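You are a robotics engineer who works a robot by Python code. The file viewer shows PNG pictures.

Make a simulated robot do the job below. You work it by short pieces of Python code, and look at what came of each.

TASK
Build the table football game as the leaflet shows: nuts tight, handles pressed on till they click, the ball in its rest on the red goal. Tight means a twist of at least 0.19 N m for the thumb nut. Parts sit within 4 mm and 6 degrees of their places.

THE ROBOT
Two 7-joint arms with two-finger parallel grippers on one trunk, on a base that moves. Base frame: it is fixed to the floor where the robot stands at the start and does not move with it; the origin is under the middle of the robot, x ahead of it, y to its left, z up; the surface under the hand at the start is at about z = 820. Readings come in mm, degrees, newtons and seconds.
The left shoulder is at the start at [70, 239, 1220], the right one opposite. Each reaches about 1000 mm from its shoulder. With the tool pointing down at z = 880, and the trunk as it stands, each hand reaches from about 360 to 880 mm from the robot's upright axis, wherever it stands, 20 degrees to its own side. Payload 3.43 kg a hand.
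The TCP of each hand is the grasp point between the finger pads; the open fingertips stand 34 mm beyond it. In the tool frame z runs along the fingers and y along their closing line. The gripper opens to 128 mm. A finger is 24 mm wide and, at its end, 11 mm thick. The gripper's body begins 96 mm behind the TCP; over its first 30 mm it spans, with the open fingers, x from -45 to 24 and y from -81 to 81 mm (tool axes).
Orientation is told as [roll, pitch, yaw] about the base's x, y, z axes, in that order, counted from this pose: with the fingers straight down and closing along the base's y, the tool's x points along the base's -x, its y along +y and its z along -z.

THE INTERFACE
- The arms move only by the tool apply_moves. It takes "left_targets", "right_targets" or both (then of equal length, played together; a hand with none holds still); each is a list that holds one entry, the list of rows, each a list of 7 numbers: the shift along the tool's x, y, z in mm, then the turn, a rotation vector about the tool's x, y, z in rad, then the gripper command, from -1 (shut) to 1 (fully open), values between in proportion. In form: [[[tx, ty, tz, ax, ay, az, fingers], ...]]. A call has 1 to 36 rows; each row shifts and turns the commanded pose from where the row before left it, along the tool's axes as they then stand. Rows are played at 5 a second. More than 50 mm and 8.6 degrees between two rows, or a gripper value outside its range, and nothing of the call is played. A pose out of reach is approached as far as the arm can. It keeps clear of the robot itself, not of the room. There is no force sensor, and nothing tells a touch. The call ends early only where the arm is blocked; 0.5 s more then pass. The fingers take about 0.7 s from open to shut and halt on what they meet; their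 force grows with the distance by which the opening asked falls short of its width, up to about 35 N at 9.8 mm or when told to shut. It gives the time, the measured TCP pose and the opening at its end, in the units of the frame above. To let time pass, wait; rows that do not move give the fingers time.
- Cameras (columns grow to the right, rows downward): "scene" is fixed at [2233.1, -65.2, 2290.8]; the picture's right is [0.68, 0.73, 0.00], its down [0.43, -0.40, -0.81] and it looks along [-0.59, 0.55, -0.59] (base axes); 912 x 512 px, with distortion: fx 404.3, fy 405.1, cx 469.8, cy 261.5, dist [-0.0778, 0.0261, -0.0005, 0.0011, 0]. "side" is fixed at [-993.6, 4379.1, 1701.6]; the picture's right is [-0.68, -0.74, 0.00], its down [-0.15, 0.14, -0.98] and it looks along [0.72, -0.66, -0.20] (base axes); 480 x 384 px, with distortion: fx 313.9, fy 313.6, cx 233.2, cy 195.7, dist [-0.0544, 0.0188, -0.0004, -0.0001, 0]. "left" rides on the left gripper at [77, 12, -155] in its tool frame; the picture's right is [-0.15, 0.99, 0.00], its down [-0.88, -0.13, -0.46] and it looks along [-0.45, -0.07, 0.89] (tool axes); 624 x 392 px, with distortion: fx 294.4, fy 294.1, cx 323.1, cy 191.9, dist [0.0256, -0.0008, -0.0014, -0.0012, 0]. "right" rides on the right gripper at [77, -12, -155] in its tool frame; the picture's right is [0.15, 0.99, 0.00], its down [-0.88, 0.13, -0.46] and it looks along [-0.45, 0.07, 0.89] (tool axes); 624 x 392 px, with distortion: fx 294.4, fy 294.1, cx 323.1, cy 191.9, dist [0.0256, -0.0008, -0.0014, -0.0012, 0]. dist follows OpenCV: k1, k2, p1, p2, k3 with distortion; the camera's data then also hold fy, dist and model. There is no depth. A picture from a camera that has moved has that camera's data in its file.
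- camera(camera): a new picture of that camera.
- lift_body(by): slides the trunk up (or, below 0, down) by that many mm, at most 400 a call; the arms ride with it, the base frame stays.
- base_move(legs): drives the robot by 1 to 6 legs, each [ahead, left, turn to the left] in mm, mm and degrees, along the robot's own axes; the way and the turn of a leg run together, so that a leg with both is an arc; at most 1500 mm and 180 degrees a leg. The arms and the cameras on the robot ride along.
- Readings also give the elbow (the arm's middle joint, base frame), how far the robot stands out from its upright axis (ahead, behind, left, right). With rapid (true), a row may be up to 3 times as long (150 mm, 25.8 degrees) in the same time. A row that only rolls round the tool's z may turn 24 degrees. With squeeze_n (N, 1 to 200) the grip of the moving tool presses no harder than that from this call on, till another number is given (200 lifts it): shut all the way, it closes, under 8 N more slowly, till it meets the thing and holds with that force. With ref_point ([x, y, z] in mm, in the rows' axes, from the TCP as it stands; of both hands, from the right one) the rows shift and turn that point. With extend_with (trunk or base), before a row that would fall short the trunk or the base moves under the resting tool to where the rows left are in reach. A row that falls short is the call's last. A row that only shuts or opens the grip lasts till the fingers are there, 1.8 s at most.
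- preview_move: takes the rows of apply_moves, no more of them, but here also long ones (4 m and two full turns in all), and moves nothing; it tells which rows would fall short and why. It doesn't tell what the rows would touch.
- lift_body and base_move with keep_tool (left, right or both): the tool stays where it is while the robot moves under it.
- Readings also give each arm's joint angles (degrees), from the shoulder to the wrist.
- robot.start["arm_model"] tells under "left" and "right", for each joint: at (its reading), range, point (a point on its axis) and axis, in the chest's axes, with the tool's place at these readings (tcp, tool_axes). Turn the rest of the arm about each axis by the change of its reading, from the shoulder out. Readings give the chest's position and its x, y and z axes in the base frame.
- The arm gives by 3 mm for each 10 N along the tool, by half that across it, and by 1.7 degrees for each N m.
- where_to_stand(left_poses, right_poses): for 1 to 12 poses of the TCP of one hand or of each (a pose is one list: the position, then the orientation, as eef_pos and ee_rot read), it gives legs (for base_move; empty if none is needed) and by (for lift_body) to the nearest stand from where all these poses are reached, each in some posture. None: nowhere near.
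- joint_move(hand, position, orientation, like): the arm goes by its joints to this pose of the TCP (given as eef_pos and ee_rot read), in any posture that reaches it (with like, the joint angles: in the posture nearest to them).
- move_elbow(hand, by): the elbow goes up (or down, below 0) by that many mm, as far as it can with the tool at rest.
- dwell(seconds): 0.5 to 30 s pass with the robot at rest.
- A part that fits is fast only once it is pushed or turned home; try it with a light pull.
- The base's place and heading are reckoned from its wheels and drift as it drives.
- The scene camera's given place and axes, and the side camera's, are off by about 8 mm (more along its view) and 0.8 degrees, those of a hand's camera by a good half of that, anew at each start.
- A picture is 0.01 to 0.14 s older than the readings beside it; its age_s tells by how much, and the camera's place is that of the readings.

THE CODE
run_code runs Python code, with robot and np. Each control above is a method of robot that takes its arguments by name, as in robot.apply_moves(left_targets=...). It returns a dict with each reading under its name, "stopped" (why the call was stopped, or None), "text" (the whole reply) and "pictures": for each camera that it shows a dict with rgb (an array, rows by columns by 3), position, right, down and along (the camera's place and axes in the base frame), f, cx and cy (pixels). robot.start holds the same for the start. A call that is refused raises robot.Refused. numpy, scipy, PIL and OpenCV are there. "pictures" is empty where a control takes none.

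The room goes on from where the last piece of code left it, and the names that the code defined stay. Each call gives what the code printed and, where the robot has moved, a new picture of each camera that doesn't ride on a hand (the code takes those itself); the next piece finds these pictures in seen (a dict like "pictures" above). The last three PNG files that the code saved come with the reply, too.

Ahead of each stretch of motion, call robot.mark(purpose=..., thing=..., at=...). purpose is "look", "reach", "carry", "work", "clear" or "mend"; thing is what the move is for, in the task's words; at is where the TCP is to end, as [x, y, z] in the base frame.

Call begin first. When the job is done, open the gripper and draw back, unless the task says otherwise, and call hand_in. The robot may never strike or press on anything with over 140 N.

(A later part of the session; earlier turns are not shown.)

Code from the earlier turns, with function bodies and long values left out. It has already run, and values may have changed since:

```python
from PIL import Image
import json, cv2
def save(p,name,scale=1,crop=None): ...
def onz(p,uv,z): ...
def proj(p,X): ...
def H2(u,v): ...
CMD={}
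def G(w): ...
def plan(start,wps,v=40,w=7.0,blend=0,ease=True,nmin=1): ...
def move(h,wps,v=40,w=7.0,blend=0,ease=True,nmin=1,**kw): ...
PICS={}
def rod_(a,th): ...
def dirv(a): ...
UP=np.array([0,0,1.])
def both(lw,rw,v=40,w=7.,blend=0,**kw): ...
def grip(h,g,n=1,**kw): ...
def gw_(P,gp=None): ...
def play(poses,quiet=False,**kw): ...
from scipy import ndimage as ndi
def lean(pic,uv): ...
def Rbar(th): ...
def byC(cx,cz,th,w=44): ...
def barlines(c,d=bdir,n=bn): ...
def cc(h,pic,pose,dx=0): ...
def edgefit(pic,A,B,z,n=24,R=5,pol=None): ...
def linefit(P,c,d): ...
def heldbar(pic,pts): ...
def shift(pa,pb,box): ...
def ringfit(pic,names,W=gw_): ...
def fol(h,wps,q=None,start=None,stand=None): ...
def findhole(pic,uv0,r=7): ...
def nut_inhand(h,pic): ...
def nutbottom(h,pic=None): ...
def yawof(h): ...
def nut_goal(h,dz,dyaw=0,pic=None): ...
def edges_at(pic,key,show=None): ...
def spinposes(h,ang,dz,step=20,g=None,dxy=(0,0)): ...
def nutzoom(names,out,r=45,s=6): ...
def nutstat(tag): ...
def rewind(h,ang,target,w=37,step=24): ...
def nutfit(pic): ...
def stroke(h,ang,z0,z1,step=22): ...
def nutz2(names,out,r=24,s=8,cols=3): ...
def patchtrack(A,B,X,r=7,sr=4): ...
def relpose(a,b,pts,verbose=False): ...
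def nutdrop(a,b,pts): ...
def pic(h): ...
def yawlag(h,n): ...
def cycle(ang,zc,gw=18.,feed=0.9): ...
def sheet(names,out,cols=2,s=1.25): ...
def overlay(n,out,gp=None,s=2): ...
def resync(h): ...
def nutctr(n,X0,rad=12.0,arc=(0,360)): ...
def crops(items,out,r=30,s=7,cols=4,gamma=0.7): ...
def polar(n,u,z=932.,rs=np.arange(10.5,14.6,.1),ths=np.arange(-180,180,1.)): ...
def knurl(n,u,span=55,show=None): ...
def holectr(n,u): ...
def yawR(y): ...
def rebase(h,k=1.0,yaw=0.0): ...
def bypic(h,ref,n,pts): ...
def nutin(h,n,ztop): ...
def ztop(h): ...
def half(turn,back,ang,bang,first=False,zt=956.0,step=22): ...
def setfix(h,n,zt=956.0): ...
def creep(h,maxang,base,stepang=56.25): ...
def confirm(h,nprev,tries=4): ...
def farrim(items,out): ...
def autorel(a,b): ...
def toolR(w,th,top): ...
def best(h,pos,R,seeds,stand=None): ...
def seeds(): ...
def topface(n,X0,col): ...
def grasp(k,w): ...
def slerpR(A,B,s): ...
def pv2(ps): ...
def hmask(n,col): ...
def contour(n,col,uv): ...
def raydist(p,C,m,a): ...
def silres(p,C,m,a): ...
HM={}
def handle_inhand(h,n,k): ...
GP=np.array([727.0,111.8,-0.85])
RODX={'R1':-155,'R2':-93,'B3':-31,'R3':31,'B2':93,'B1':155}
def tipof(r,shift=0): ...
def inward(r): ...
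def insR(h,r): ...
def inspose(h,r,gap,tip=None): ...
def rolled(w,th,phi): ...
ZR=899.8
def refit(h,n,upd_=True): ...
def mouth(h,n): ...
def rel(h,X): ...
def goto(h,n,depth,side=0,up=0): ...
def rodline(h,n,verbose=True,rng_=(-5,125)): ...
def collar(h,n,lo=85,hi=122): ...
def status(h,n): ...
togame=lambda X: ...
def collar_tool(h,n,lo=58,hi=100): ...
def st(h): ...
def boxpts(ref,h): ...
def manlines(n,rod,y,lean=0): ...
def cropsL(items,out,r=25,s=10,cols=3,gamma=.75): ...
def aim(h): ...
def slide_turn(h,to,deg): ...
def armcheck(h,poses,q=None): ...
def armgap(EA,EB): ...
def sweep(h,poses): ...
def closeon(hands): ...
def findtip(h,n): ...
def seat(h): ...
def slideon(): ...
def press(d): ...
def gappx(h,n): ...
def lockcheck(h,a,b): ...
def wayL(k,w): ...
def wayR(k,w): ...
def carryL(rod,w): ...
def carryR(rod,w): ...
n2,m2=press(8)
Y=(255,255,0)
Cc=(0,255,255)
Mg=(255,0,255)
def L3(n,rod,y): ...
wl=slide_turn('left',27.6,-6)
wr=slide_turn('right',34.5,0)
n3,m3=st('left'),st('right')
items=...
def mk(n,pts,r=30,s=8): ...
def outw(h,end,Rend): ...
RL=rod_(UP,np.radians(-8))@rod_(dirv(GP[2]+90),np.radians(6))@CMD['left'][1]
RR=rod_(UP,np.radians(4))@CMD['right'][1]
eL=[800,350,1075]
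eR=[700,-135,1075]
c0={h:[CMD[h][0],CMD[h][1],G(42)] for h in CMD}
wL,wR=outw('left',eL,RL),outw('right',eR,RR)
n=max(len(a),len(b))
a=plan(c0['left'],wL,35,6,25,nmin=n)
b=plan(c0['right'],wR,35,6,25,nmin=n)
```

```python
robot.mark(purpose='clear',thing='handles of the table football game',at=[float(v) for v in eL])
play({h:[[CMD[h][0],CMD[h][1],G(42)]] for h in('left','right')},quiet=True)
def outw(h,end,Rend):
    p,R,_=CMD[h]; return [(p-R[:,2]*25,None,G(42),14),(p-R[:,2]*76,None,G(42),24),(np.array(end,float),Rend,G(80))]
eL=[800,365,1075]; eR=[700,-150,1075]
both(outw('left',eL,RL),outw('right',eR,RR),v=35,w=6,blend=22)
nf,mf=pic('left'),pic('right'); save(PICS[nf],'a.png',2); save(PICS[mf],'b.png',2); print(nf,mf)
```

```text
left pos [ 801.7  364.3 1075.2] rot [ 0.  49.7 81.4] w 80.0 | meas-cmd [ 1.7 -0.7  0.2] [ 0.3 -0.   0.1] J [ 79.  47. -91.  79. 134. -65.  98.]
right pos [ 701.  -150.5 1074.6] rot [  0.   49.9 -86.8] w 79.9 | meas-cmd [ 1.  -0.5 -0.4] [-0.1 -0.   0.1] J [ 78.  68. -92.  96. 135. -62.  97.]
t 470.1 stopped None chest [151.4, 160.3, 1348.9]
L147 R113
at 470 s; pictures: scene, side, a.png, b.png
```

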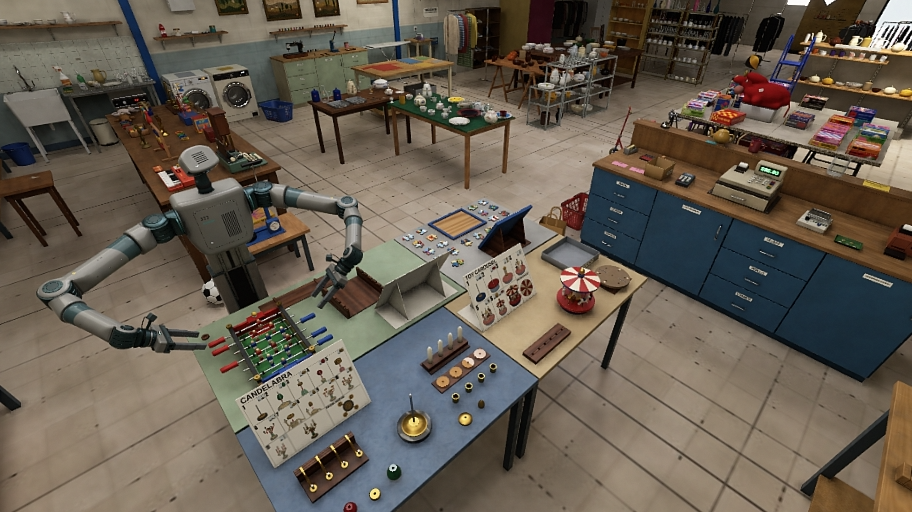

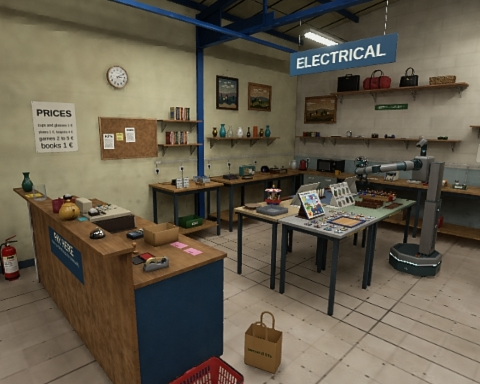

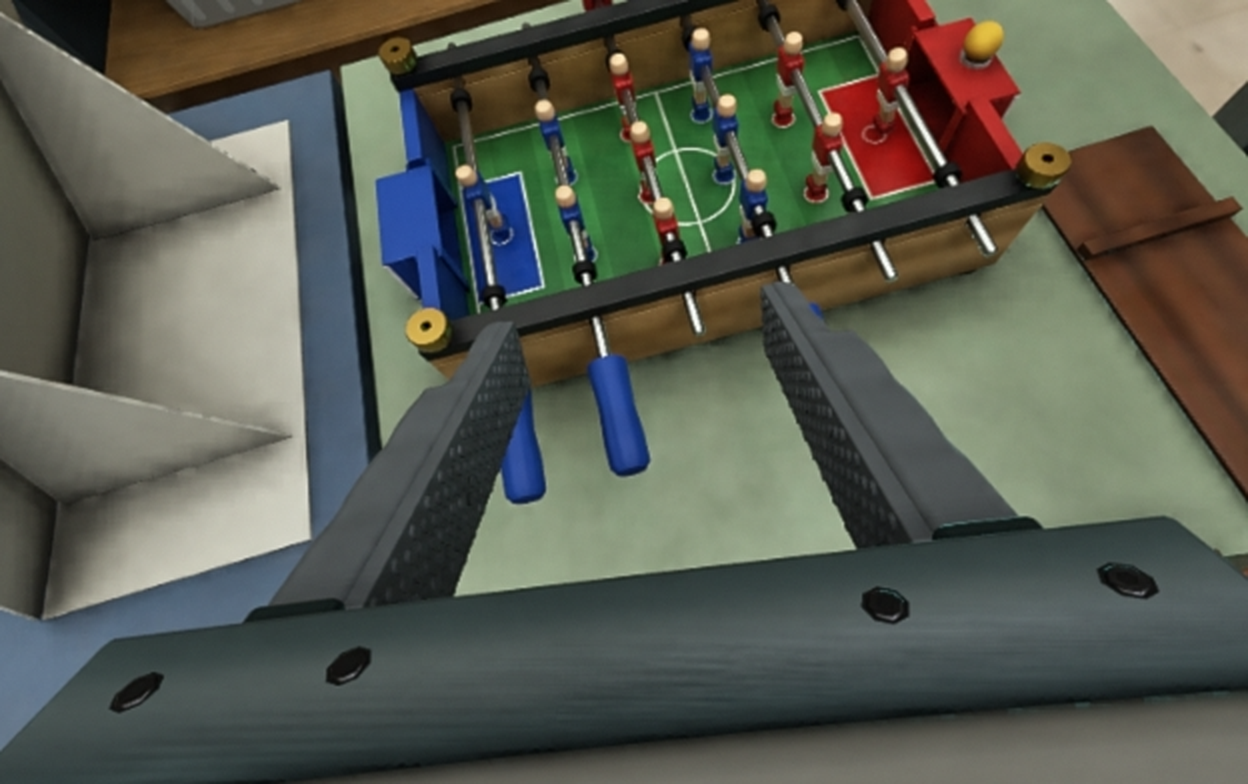

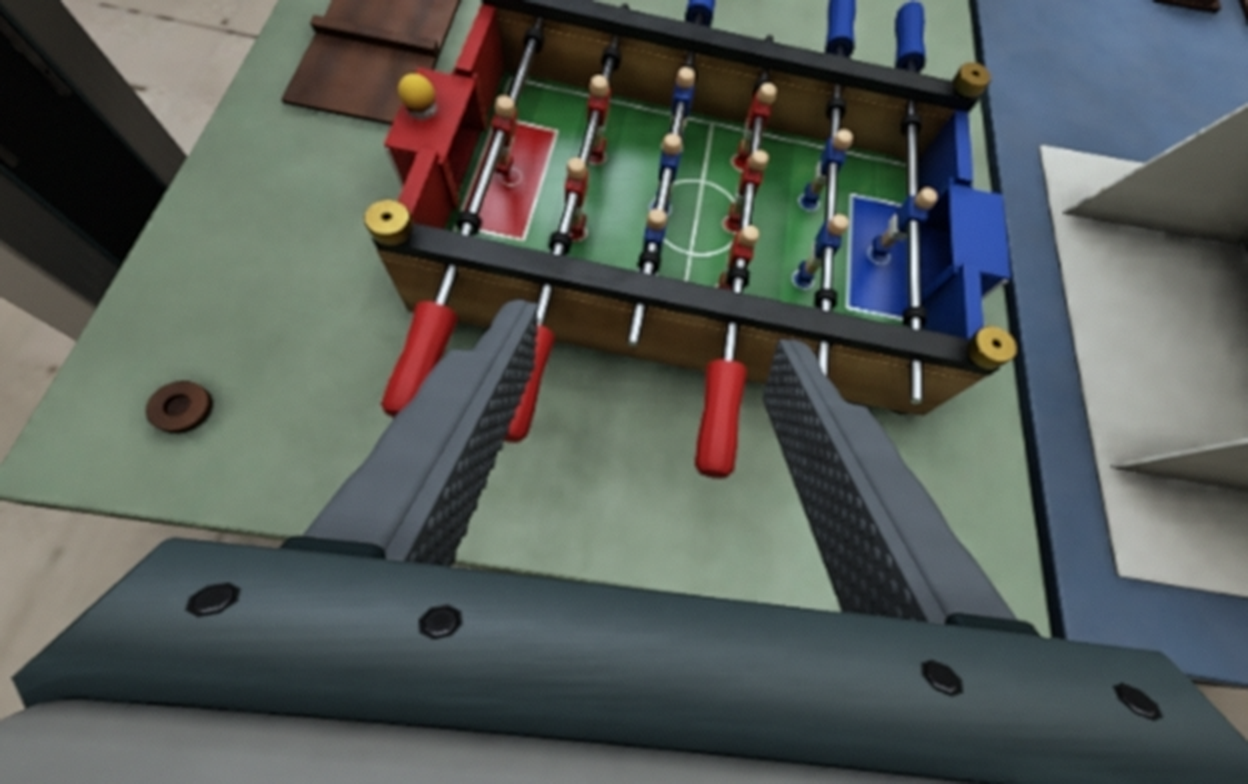

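```python
MEN={'R1':[0],'R2':[-45,45],'B3':[-60,0,60],'R3':[-60,0,60],'B2':[-45,45],'B1':[0]}
def over(n,box,out,s=4):
    x0,y0,x1,y1=box; im=cv2.resize(PICS[n]['rgb'][y0:y1,x0:x1],None,fx=s,fy=s,interpolation=cv2.INTER_LANCZOS4); im=(255*(im/255.)**.8).astype(np.uint8)
    f=lambda q:(int(round((q[0]-x0+.5)*s-.5)),int(round((q[1]-y0+.5)*s-.5)))
    for r,ys in MEN.items():
        for y in ys:
            a_,b_=[f(proj(PICS[n],gw_([RODX[r],y,ZR+k]))) for k in(-48,34)]
            cv2.line(im,a_,b_,(255,255,0),1); cv2.circle(im,b_,2,(0,0,0),-1)
    Image.fromarray(im).save(out)
over(nf,(180,0,545,190),'a.png'); over(mf,(175,0,520,215),'b.png')
# head tops, by the bright spot near the expected place
def head(n,P):
    p=PICS[n]; u=np.array(proj(p,gw_(P))); im=p['rgb'].astype(float); s=8
    if not(8<u[1]<380): return None
    Mx=np.array([[s,0,9*s-s*u[0]],[0,s,9*s-s*u[1]]],float); c=cv2.warpAffine(im,Mx,(18*s,18*s),flags=cv2.INTER_CUBIC)
    v=np.minimum(c[...,0],c[...,1]*1.2)*( (c[...,0]-c[...,2])>22); m=v>0.9*np.percentile(v,99.5); lab,k=ndi.label(m)
    if not k: return None
    j=np.argmax(ndi.sum(m,lab,range(1,k+1)))+1; cy,cx=ndi.center_of_mass(lab==j); return u+(np.array([cx,cy])-9*s)/s
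for r,ys in MEN.items():
    for y in ys:
        o=[]
        for n in(nf,mf):
            u=head(n,[RODX[r],y,ZR+34])
            o.append(None if u is None else (togame(onz(PICS[n],u,ZR+34.5))[:2]-[RODX[r],y]).round(1))
        print(r,y,o)
```

```text
R1 0 [array([11. , 12.5]), array([  6.3, -14.3])]
R2 -45 [None, array([ 1.6, -9.4])]
R2 45 [array([7.5, 7.9]), array([  0.1, -18.3])]
B3 -60 [array([ 3.3, 10. ]), None]
B3 0 [array([ 3. , 13.5]), array([ -3.1, -15.4])]
B3 60 [array([ 1.9, 14.3]), array([ -2.9, -11.8])]
R3 -60 [array([ 1.5, 12.1]), array([ -5.8, -15.7])]
R3 0 [array([ 1.2, 14.9]), array([ -4.6, -13.8])]
R3 60 [array([12.7,  7.2]), array([-4.6, -8.9])]
B2 -45 [array([-3. , 18.1]), array([-8.5, -9.2])]
B2 45 [array([-2.3,  7.6]), array([ -9.1, -19.9])]
B1 0 [array([-3.1, 14.2]), array([ -9.5, -15.5])]
at 470 s; pictures: a.png, b.png
```

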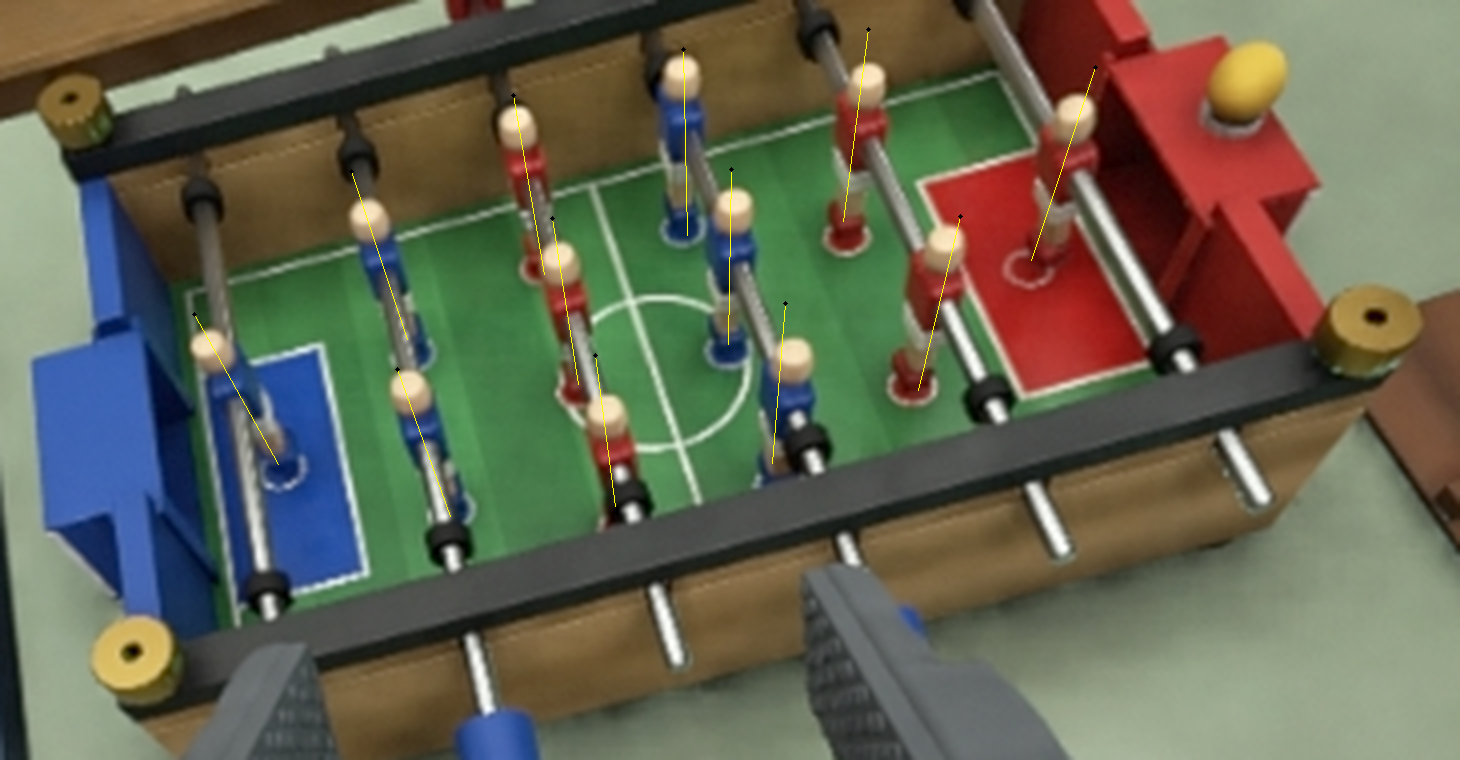

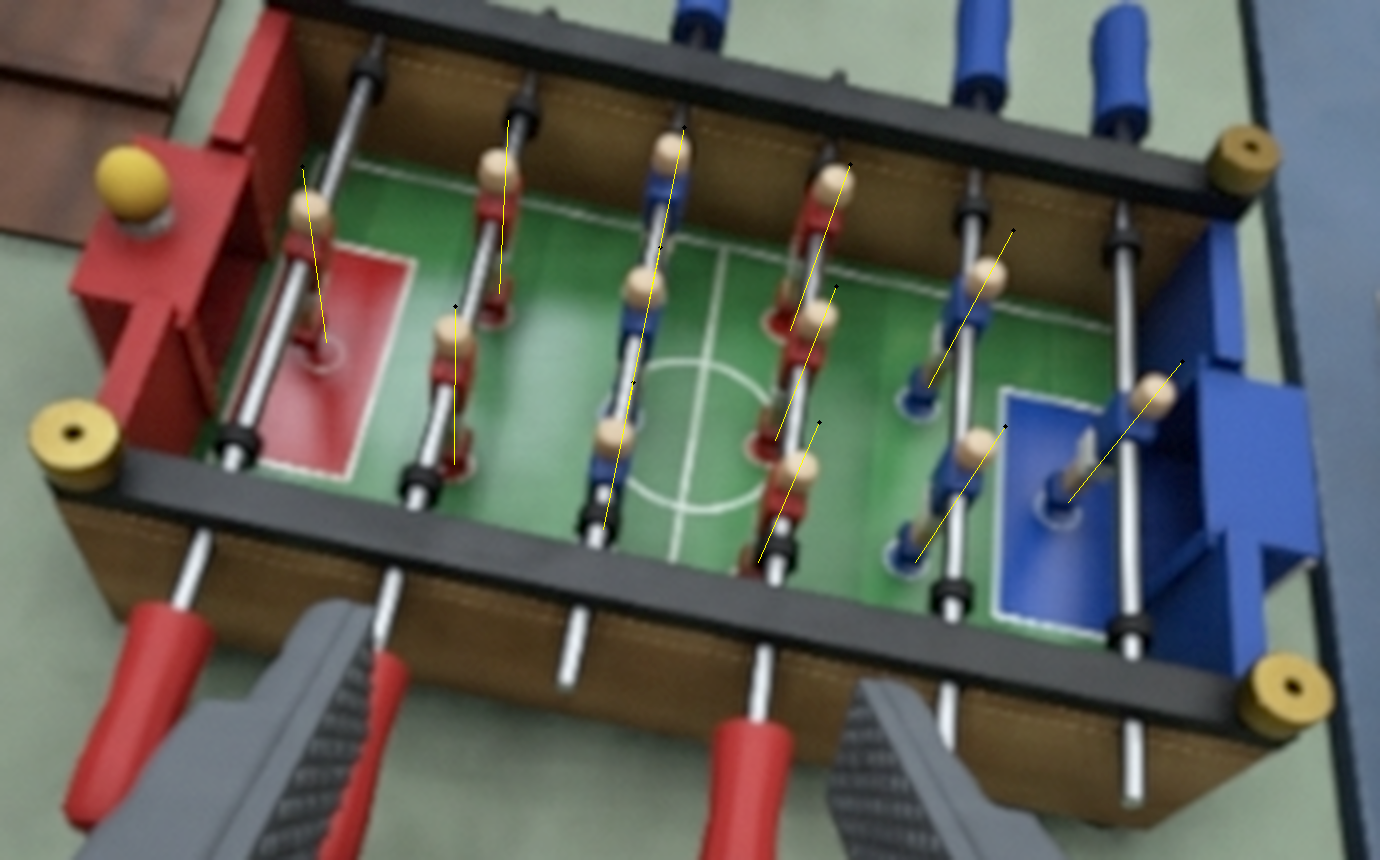

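```python
def L4(n,rod,y,dx=0):
    out=[]
    for lean,col in((0,Y),(10,Cc),(-10,Mg)):
        c=np.array([RODX[rod]+dx,y,ZR]); s,co=np.sin(np.radians(lean)),np.cos(np.radians(lean))
        out.append(([proj(PICS[n],gw_(c+np.array([s,0,co])*k)) for k in(-48,-38,0,22)],col))
    out.append(([proj(PICS[n],gw_([RODX[rod]+dx,yy,ZR])) for yy in(-40+y,40+y)],(255,255,255)))
    return out
U=lambda n,r,y:np.array(proj(PICS[n],gw_([RODX[r],y,ZR-15])),float)
items=[(nf,U(nf,'R1',0),L4(nf,'R1',0)),(mf,U(mf,'R1',0),L4(mf,'R1',0,-1)),(nf,U(nf,'R2',45),L4(nf,'R2',45)),(mf,U(mf,'R2',45),L4(mf,'R2',45,-1)),(nf,U(nf,'B1',0),L4(nf,'B1',0)),(mf,U(mf,'B1',0),L4(mf,'B1',0,-1))]
cropsL(items,'a.png',r=30,s=9,cols=3)
cropsL([(n,u,[]) for n,u,_ in items],'b.png',r=30,s=9,cols=3)
```

```text
at 470 s; pictures: a.png, b.png
```

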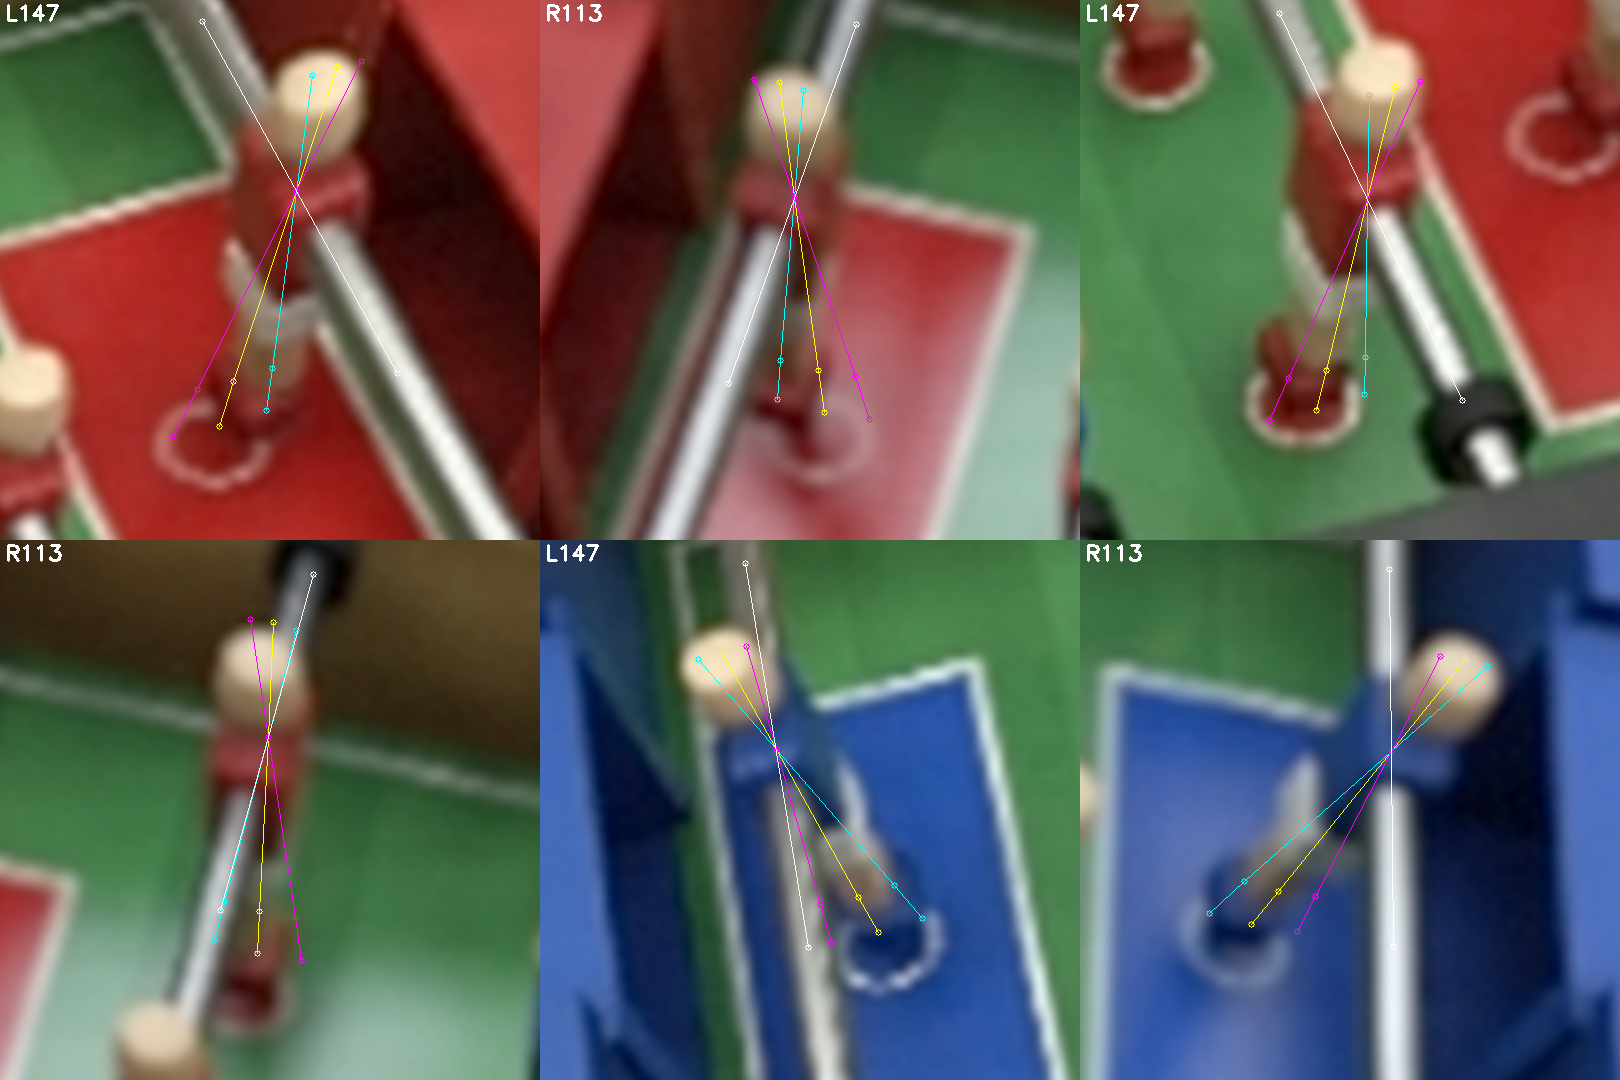

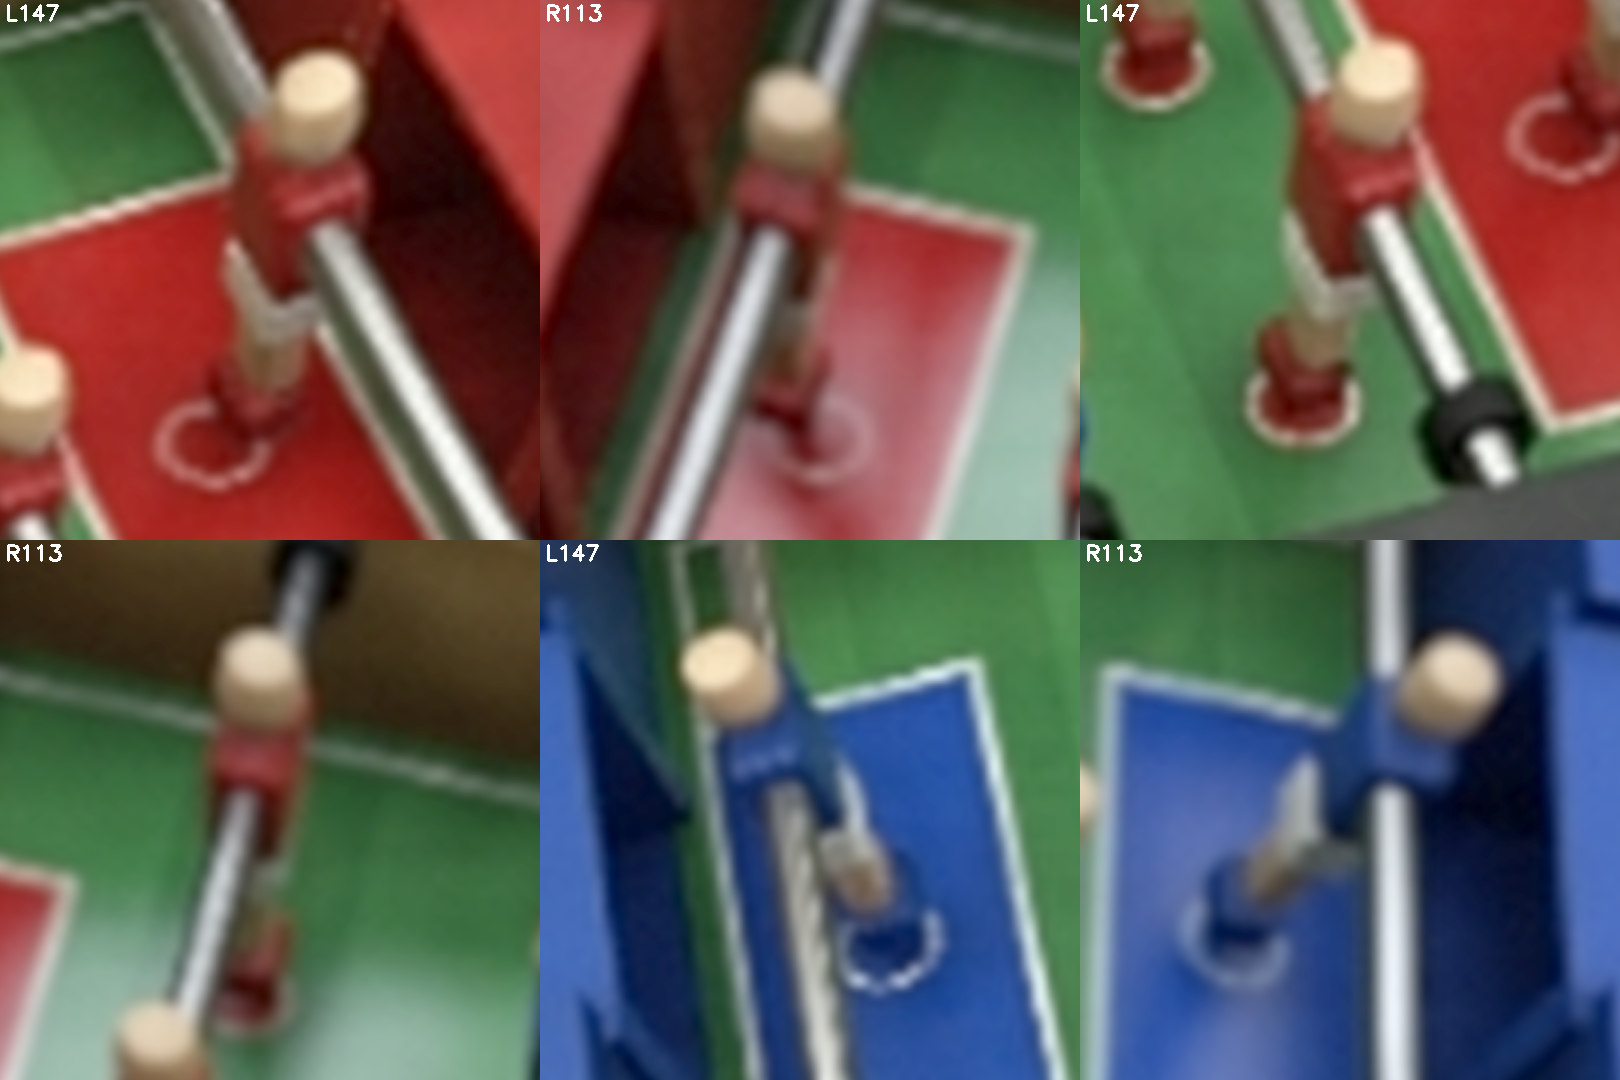

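```python
it=[]
for n in ['R90','R92','R93','R94','R95','R100','R101','R104']:
    u=np.array(proj(PICS[n],gw_([RODX['R1'],0,ZR-38])),float); u[1]=max(u[1],28)
    it.append((n,u,L4(n,'R1',0,-1))); print(n,u.round(0),togame(PICS[n]['T'][0]).round(1),PICS[n]['T'][1].round(2).tolist())
cropsL(it,'a.png',r=32,s=6,cols=4)
print(HM['right'])
```

```text
R90 [344.  28.] [-156.9 -229.9  900.5] [[0.01, 1.0, 0.02], [0.65, -0.02, 0.76], [0.76, 0.0, -0.65]]
R92 [340.  28.] [-154.5 -194.1  900.3] [[0.01, 1.0, 0.02], [0.65, -0.02, 0.76], [0.76, 0.0, -0.65]]
R93 [341.  28.] [-155.3 -192.8  900.3] [[0.01, 1.0, 0.02], [0.65, -0.02, 0.76], [0.76, 0.0, -0.65]]
R94 [341.  28.] [-155.8 -210.9  899.6] [[-0.04, 1.0, 0.05], [0.65, -0.02, 0.76], [0.76, 0.07, -0.64]]
R95 [340.  28.] [-155.4 -207.7  900.3] [[-0.04, 1.0, 0.05], [0.65, -0.02, 0.76], [0.76, 0.06, -0.64]]
R100 [278.  28.] [ -94.5 -196.6  901.2] [[0.01, 1.0, 0.01], [0.64, -0.02, 0.77], [0.77, 0.0, -0.64]]
R101 [277.  28.] [ -93.7 -193.9  899.9] [[0.01, 1.0, 0.01], [0.64, -0.02, 0.77], [0.77, 0.0, -0.64]]
R104 [283.  28.] [ -93.4 -209.7  900.4] [[0.08, 1.0, -0.04], [0.64, -0.02, 0.77], [0.76, -0.09, -0.64]]
(array([31.2,  0.2, 37.8]), array([ 0.6, -0. ,  0.8]), array([ 0.8, -0.1, -0.6]))
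at 470 s; pictures: a.png
```

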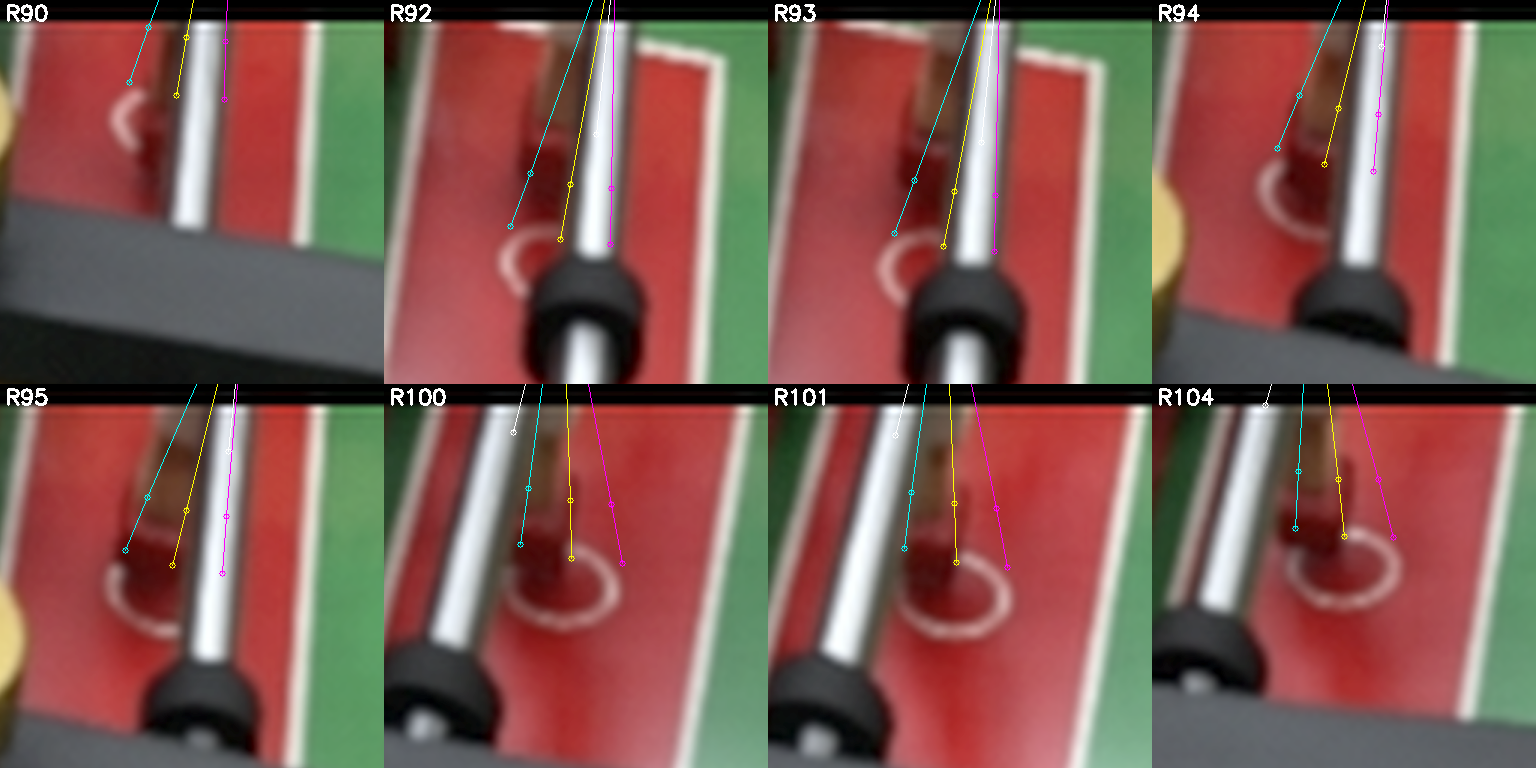

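```python
ax=dirv(GP[2]+90)
R0g=PICS['R93']['T'][1]; from scipy.spatial.transform import Rotation as Rot
# clean grasp orientation: 40 deg below level, along the rod
zt=ax*np.cos(np.radians(40))-UP*np.sin(np.radians(40)); yt=dirv(GP[2]); xt=np.cross(yt,zt); Rg0=np.c_[xt,yt,zt]
print(np.degrees(Rot.from_matrix(Rg0.T@R0g).as_rotvec()).round(1))
Rg=rod_(ax,np.radians(4))@Rg0
Pg=gw_([-155.2,-209,ZR+0.3]); pre=Pg-Rg[:,2]*62
wp=[(pre-Rg[:,2]*22+UP*10,Rg,G(42)),(pre,Rg,G(42),18)]
a=plan(CMD['right'],wp,35,6,22); ok=pv2({'right':a}); sweep('right',a); print(np.array([p for p,_,_ in a]).round(0))
if ok:
    robot.mark(purpose='mend',thing='red goalie rod, by its handle',at=[float(v) for v in Pg])
    play({'right':a})
    m4=pic('right'); p=PICS[m4]
    items=[(m4,np.array(proj(p,gw_([-155,-200,ZR])),float),[([proj(p,gw_([-155+dx,y,ZR])) for y in(-130,-160,-209,-235)],c) for dx,c in((0,Y),(-13,Cc),(13,Cc))])]
    cropsL(items,'a.png',r=90,s=5,cols=1); save(p,'b.png',2)
```

```text
[-0.2 -0.2 -0.1]
8 every row is in reach
right max y near leaflet -201.0 | lowest over game None | lowest over rack None | max x 780.0
[[ 691. -151. 1067.]
 [ 667. -152. 1046.]
 [ 641. -154. 1024.]
 [ 614. -156. 1001.]
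 [ 588. -158.  978.]
 [ 572. -155.  958.]
 [ 571. -146.  945.]
 [ 571. -142.  940.]]
right pos [ 570.2 -142.2  937.8] rot [ -6.4  50.1 -95.7] w 42.5 | meas-cmd [-0.6  0.2 -2.1] [0.3 0.1 0. ] J [  63.   74. -101.  108.  133.  -42.   89.]
t 472.2 stopped None chest [150.9, 160.1, 1349.5]
at 472 s; pictures: scene, side, a.png, b.png
```

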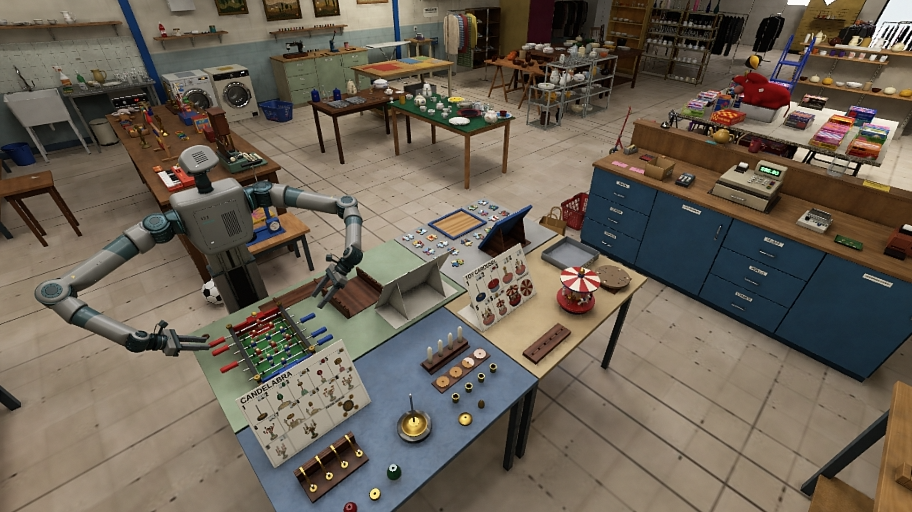

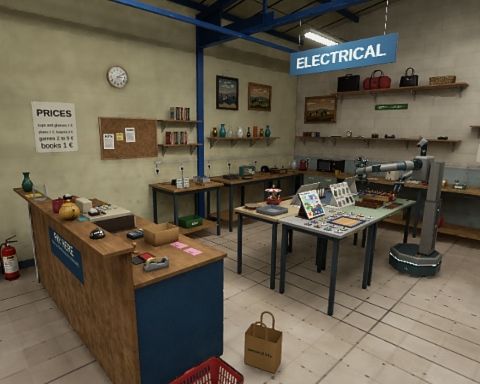

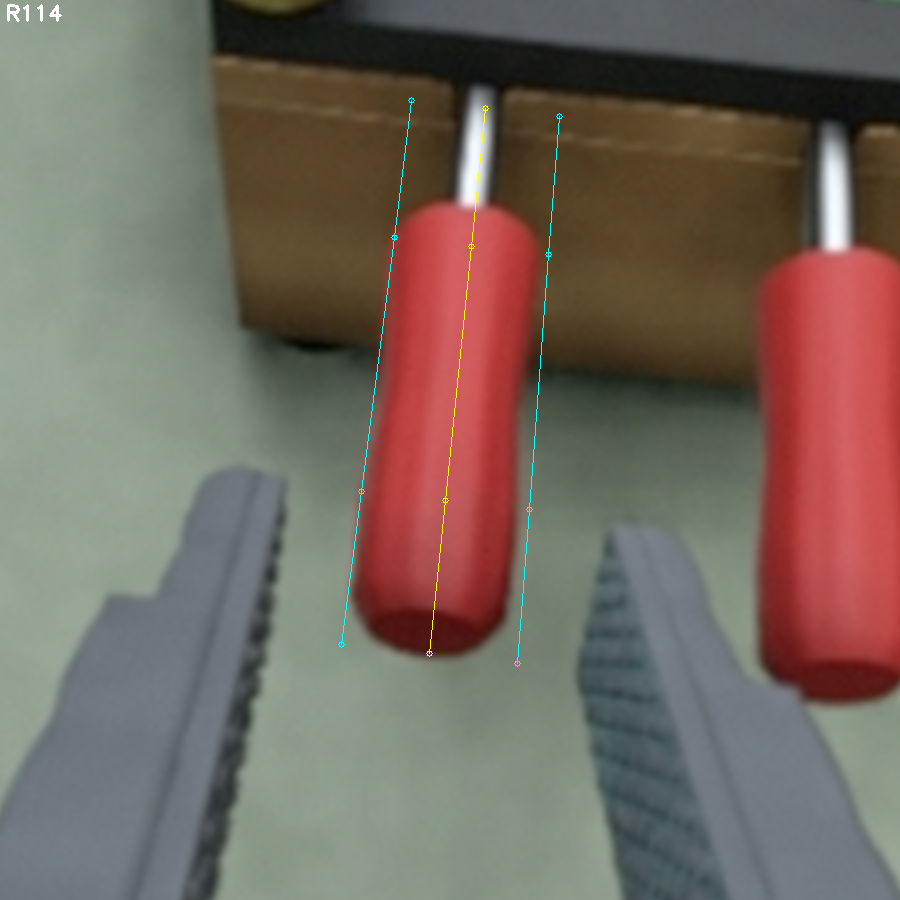

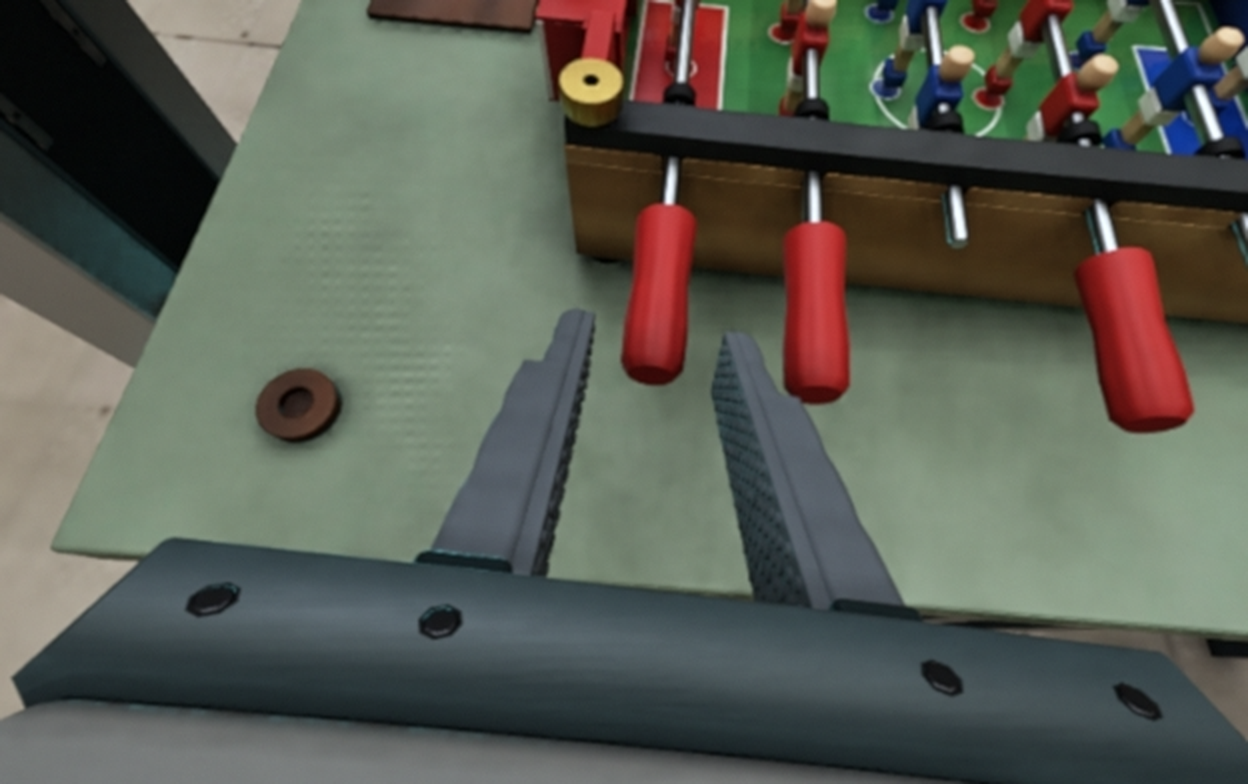

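```python
Pg=gw_([-155.3,-207,ZR+1.0])
move('right',[(Pg,Rg,G(36))],v=18,quiet=True)
print(togame(pic and PICS[pic('right')]['T'][0]).round(1))
r_=grip('right',-1,2,squeeze_n=8)
n5,m5=pic('left'),pic('right')
def leanview(n,m,out='a.png'):
    u=np.array(proj(PICS[m],gw_([RODX['R1'],0,ZR-38])),float); u[1]=max(u[1],28)
    cropsL([(nf,U(nf,'R1',0),L4(nf,'R1',0)),(n,U(n,'R1',0),L4(n,'R1',0)),(m,u,L4(m,'R1',0,-1))],out,r=30,s=9,cols=3)
leanview(n5,m5); save(PICS[m5],'b.png',2)
```

```text
[-154.6 -206.7  901.1]
right pos [568.9 -92.1 902. ] rot [ -6.5  49.7 -95.8] w 23.9 | meas-cmd [0.3 0.8 1.2] [-0.1  0.2  0. ] J [  60.   68. -103.  109.  129.  -34.   93.]
t 475.3 stopped None chest [151.3, 160.2, 1349.5]
at 475 s; pictures: scene, side, a.png, b.png
```

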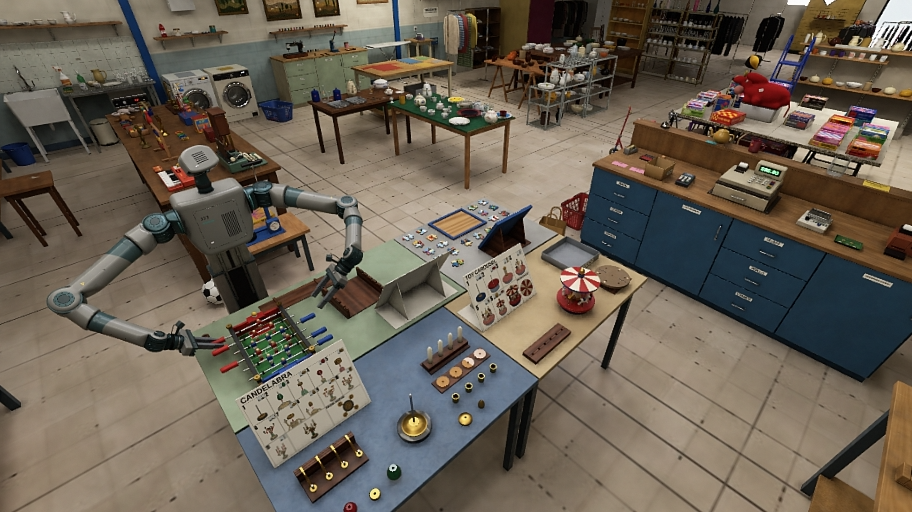

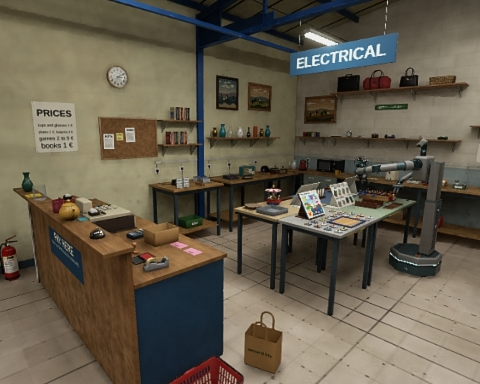

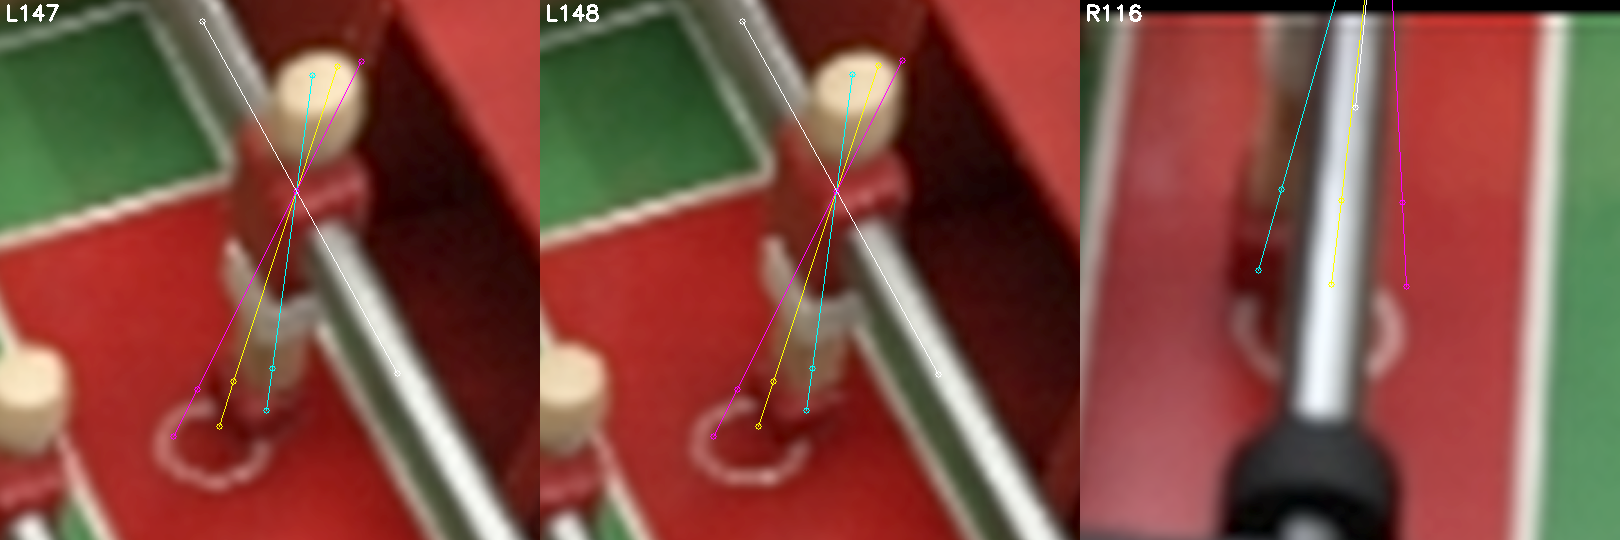

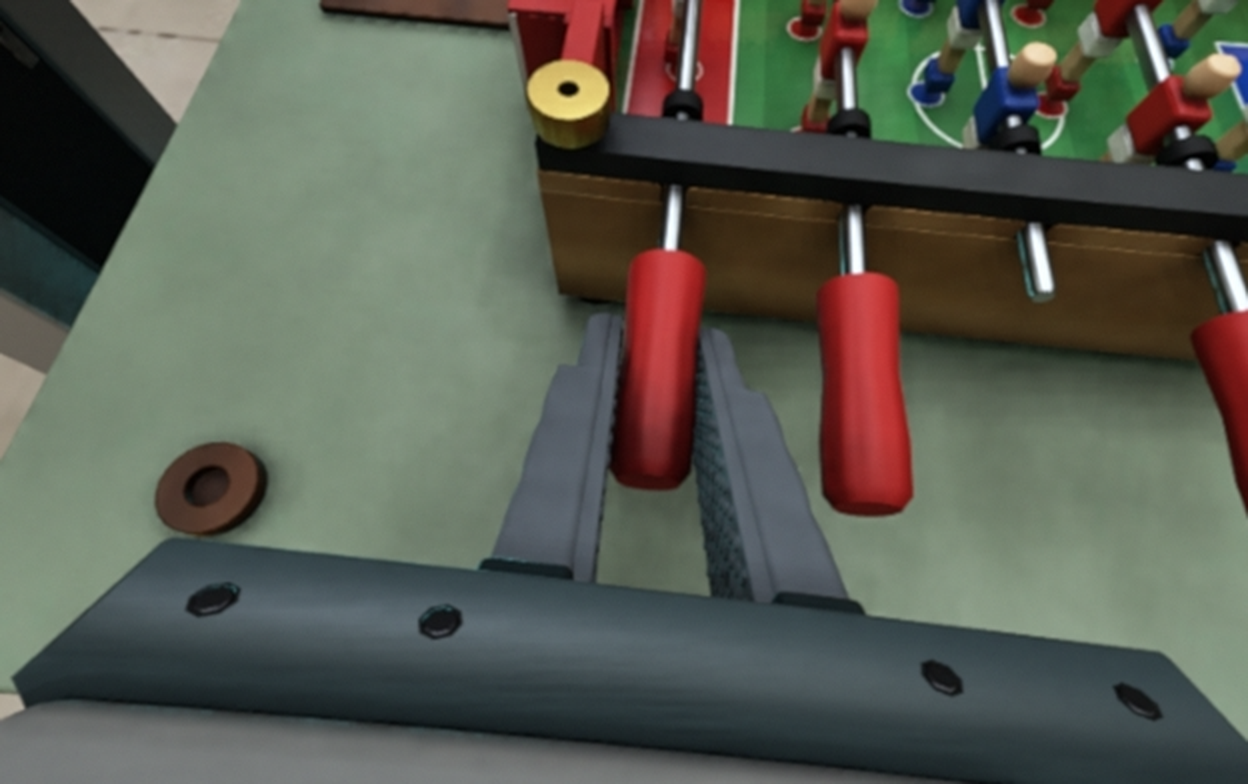

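```python
def spin(h,deg):
    p0,R0,_=CMD[h]; c=p0-UP*2; Q=rod_(ax,np.radians(deg)); return (c+Q@(p0-c),Q@R0,None)
move('right',[spin('right',-9)],v=10,w=3.5)
n6,m6=pic('left'),pic('right'); leanview(n6,m6)
```

```text
right pos [568.1 -93.2 900.8] rot [  7.7  49.7 -85. ] w 23.9 | meas-cmd [-0.2 -0.3  0. ] [-0.  0. -0.] J [  58.   70. -101.  112.  126.  -27.   88.]
t 476.4 stopped None chest [151.0, 160.4, 1349.5]
at 476 s; pictures: scene, side, a.png
```

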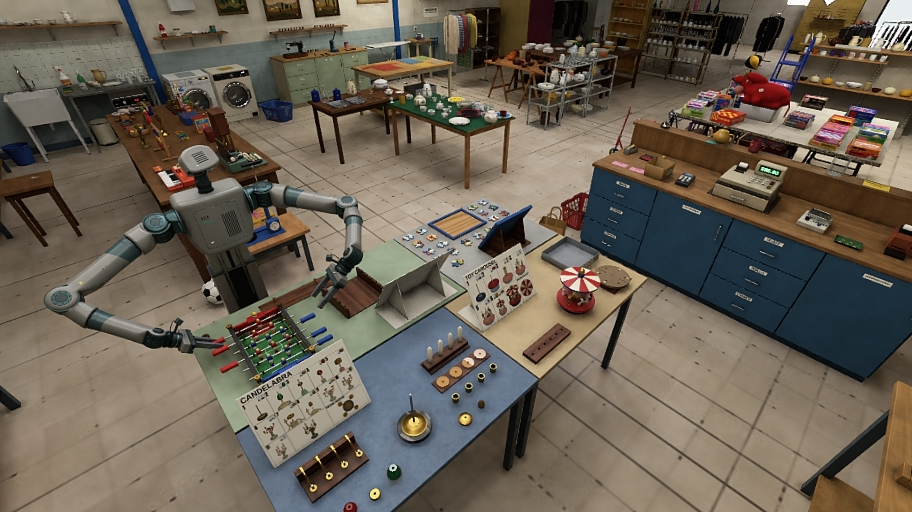

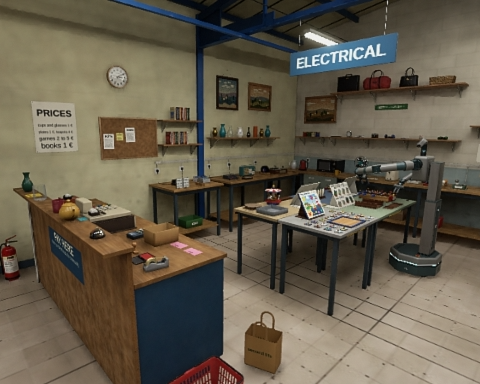

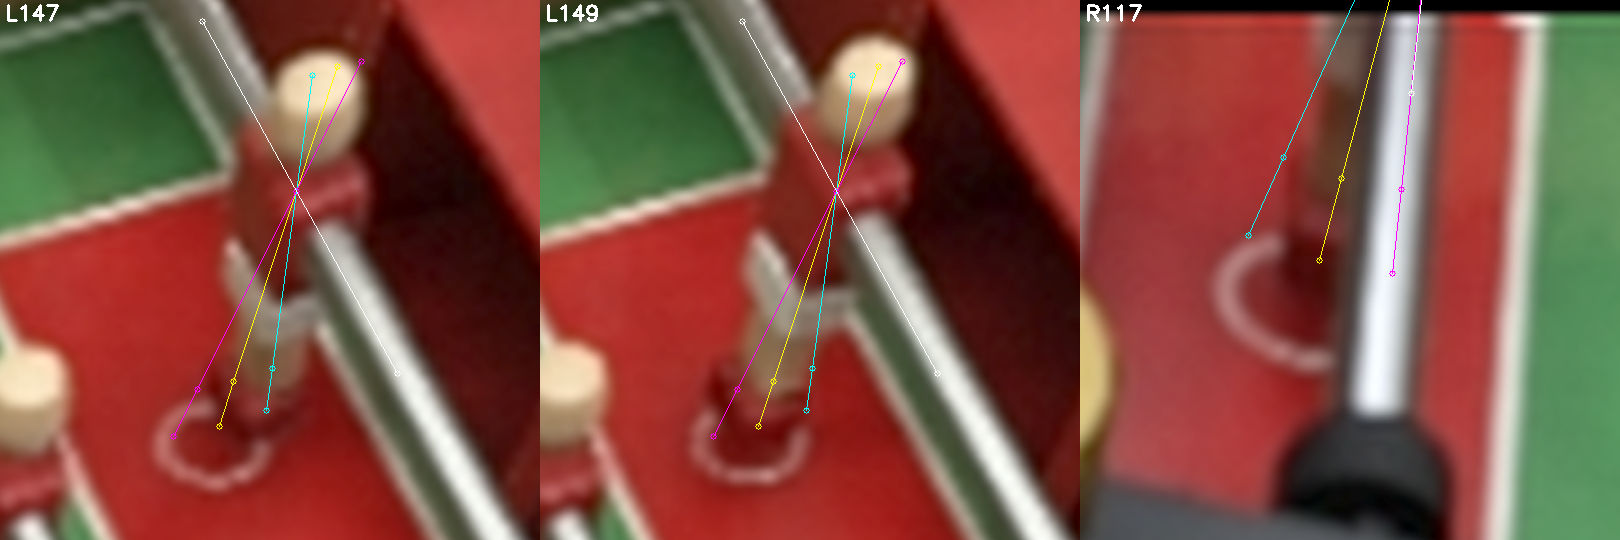

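```python
robot.mark(purpose='clear',thing='red goalie rod handle',at=[640.,-160.,1060.])
play({'right':[[CMD['right'][0],CMD['right'][1],G(40)]]},quiet=True)
n7,m7=pic('left'),pic('right'); leanview(n7,m7)
cropsL(mk(n7,[(-155,156,ZR),(-93,156,ZR),(31,156,ZR)])+mk(mf,[(-31,-156,ZR),(155,-156,ZR)])+mk(m7,[(-31,-156,ZR)]),'b.png',r=20,s=10,cols=3)
```

```text
at 477 s; pictures: scene, side, a.png, b.png
```

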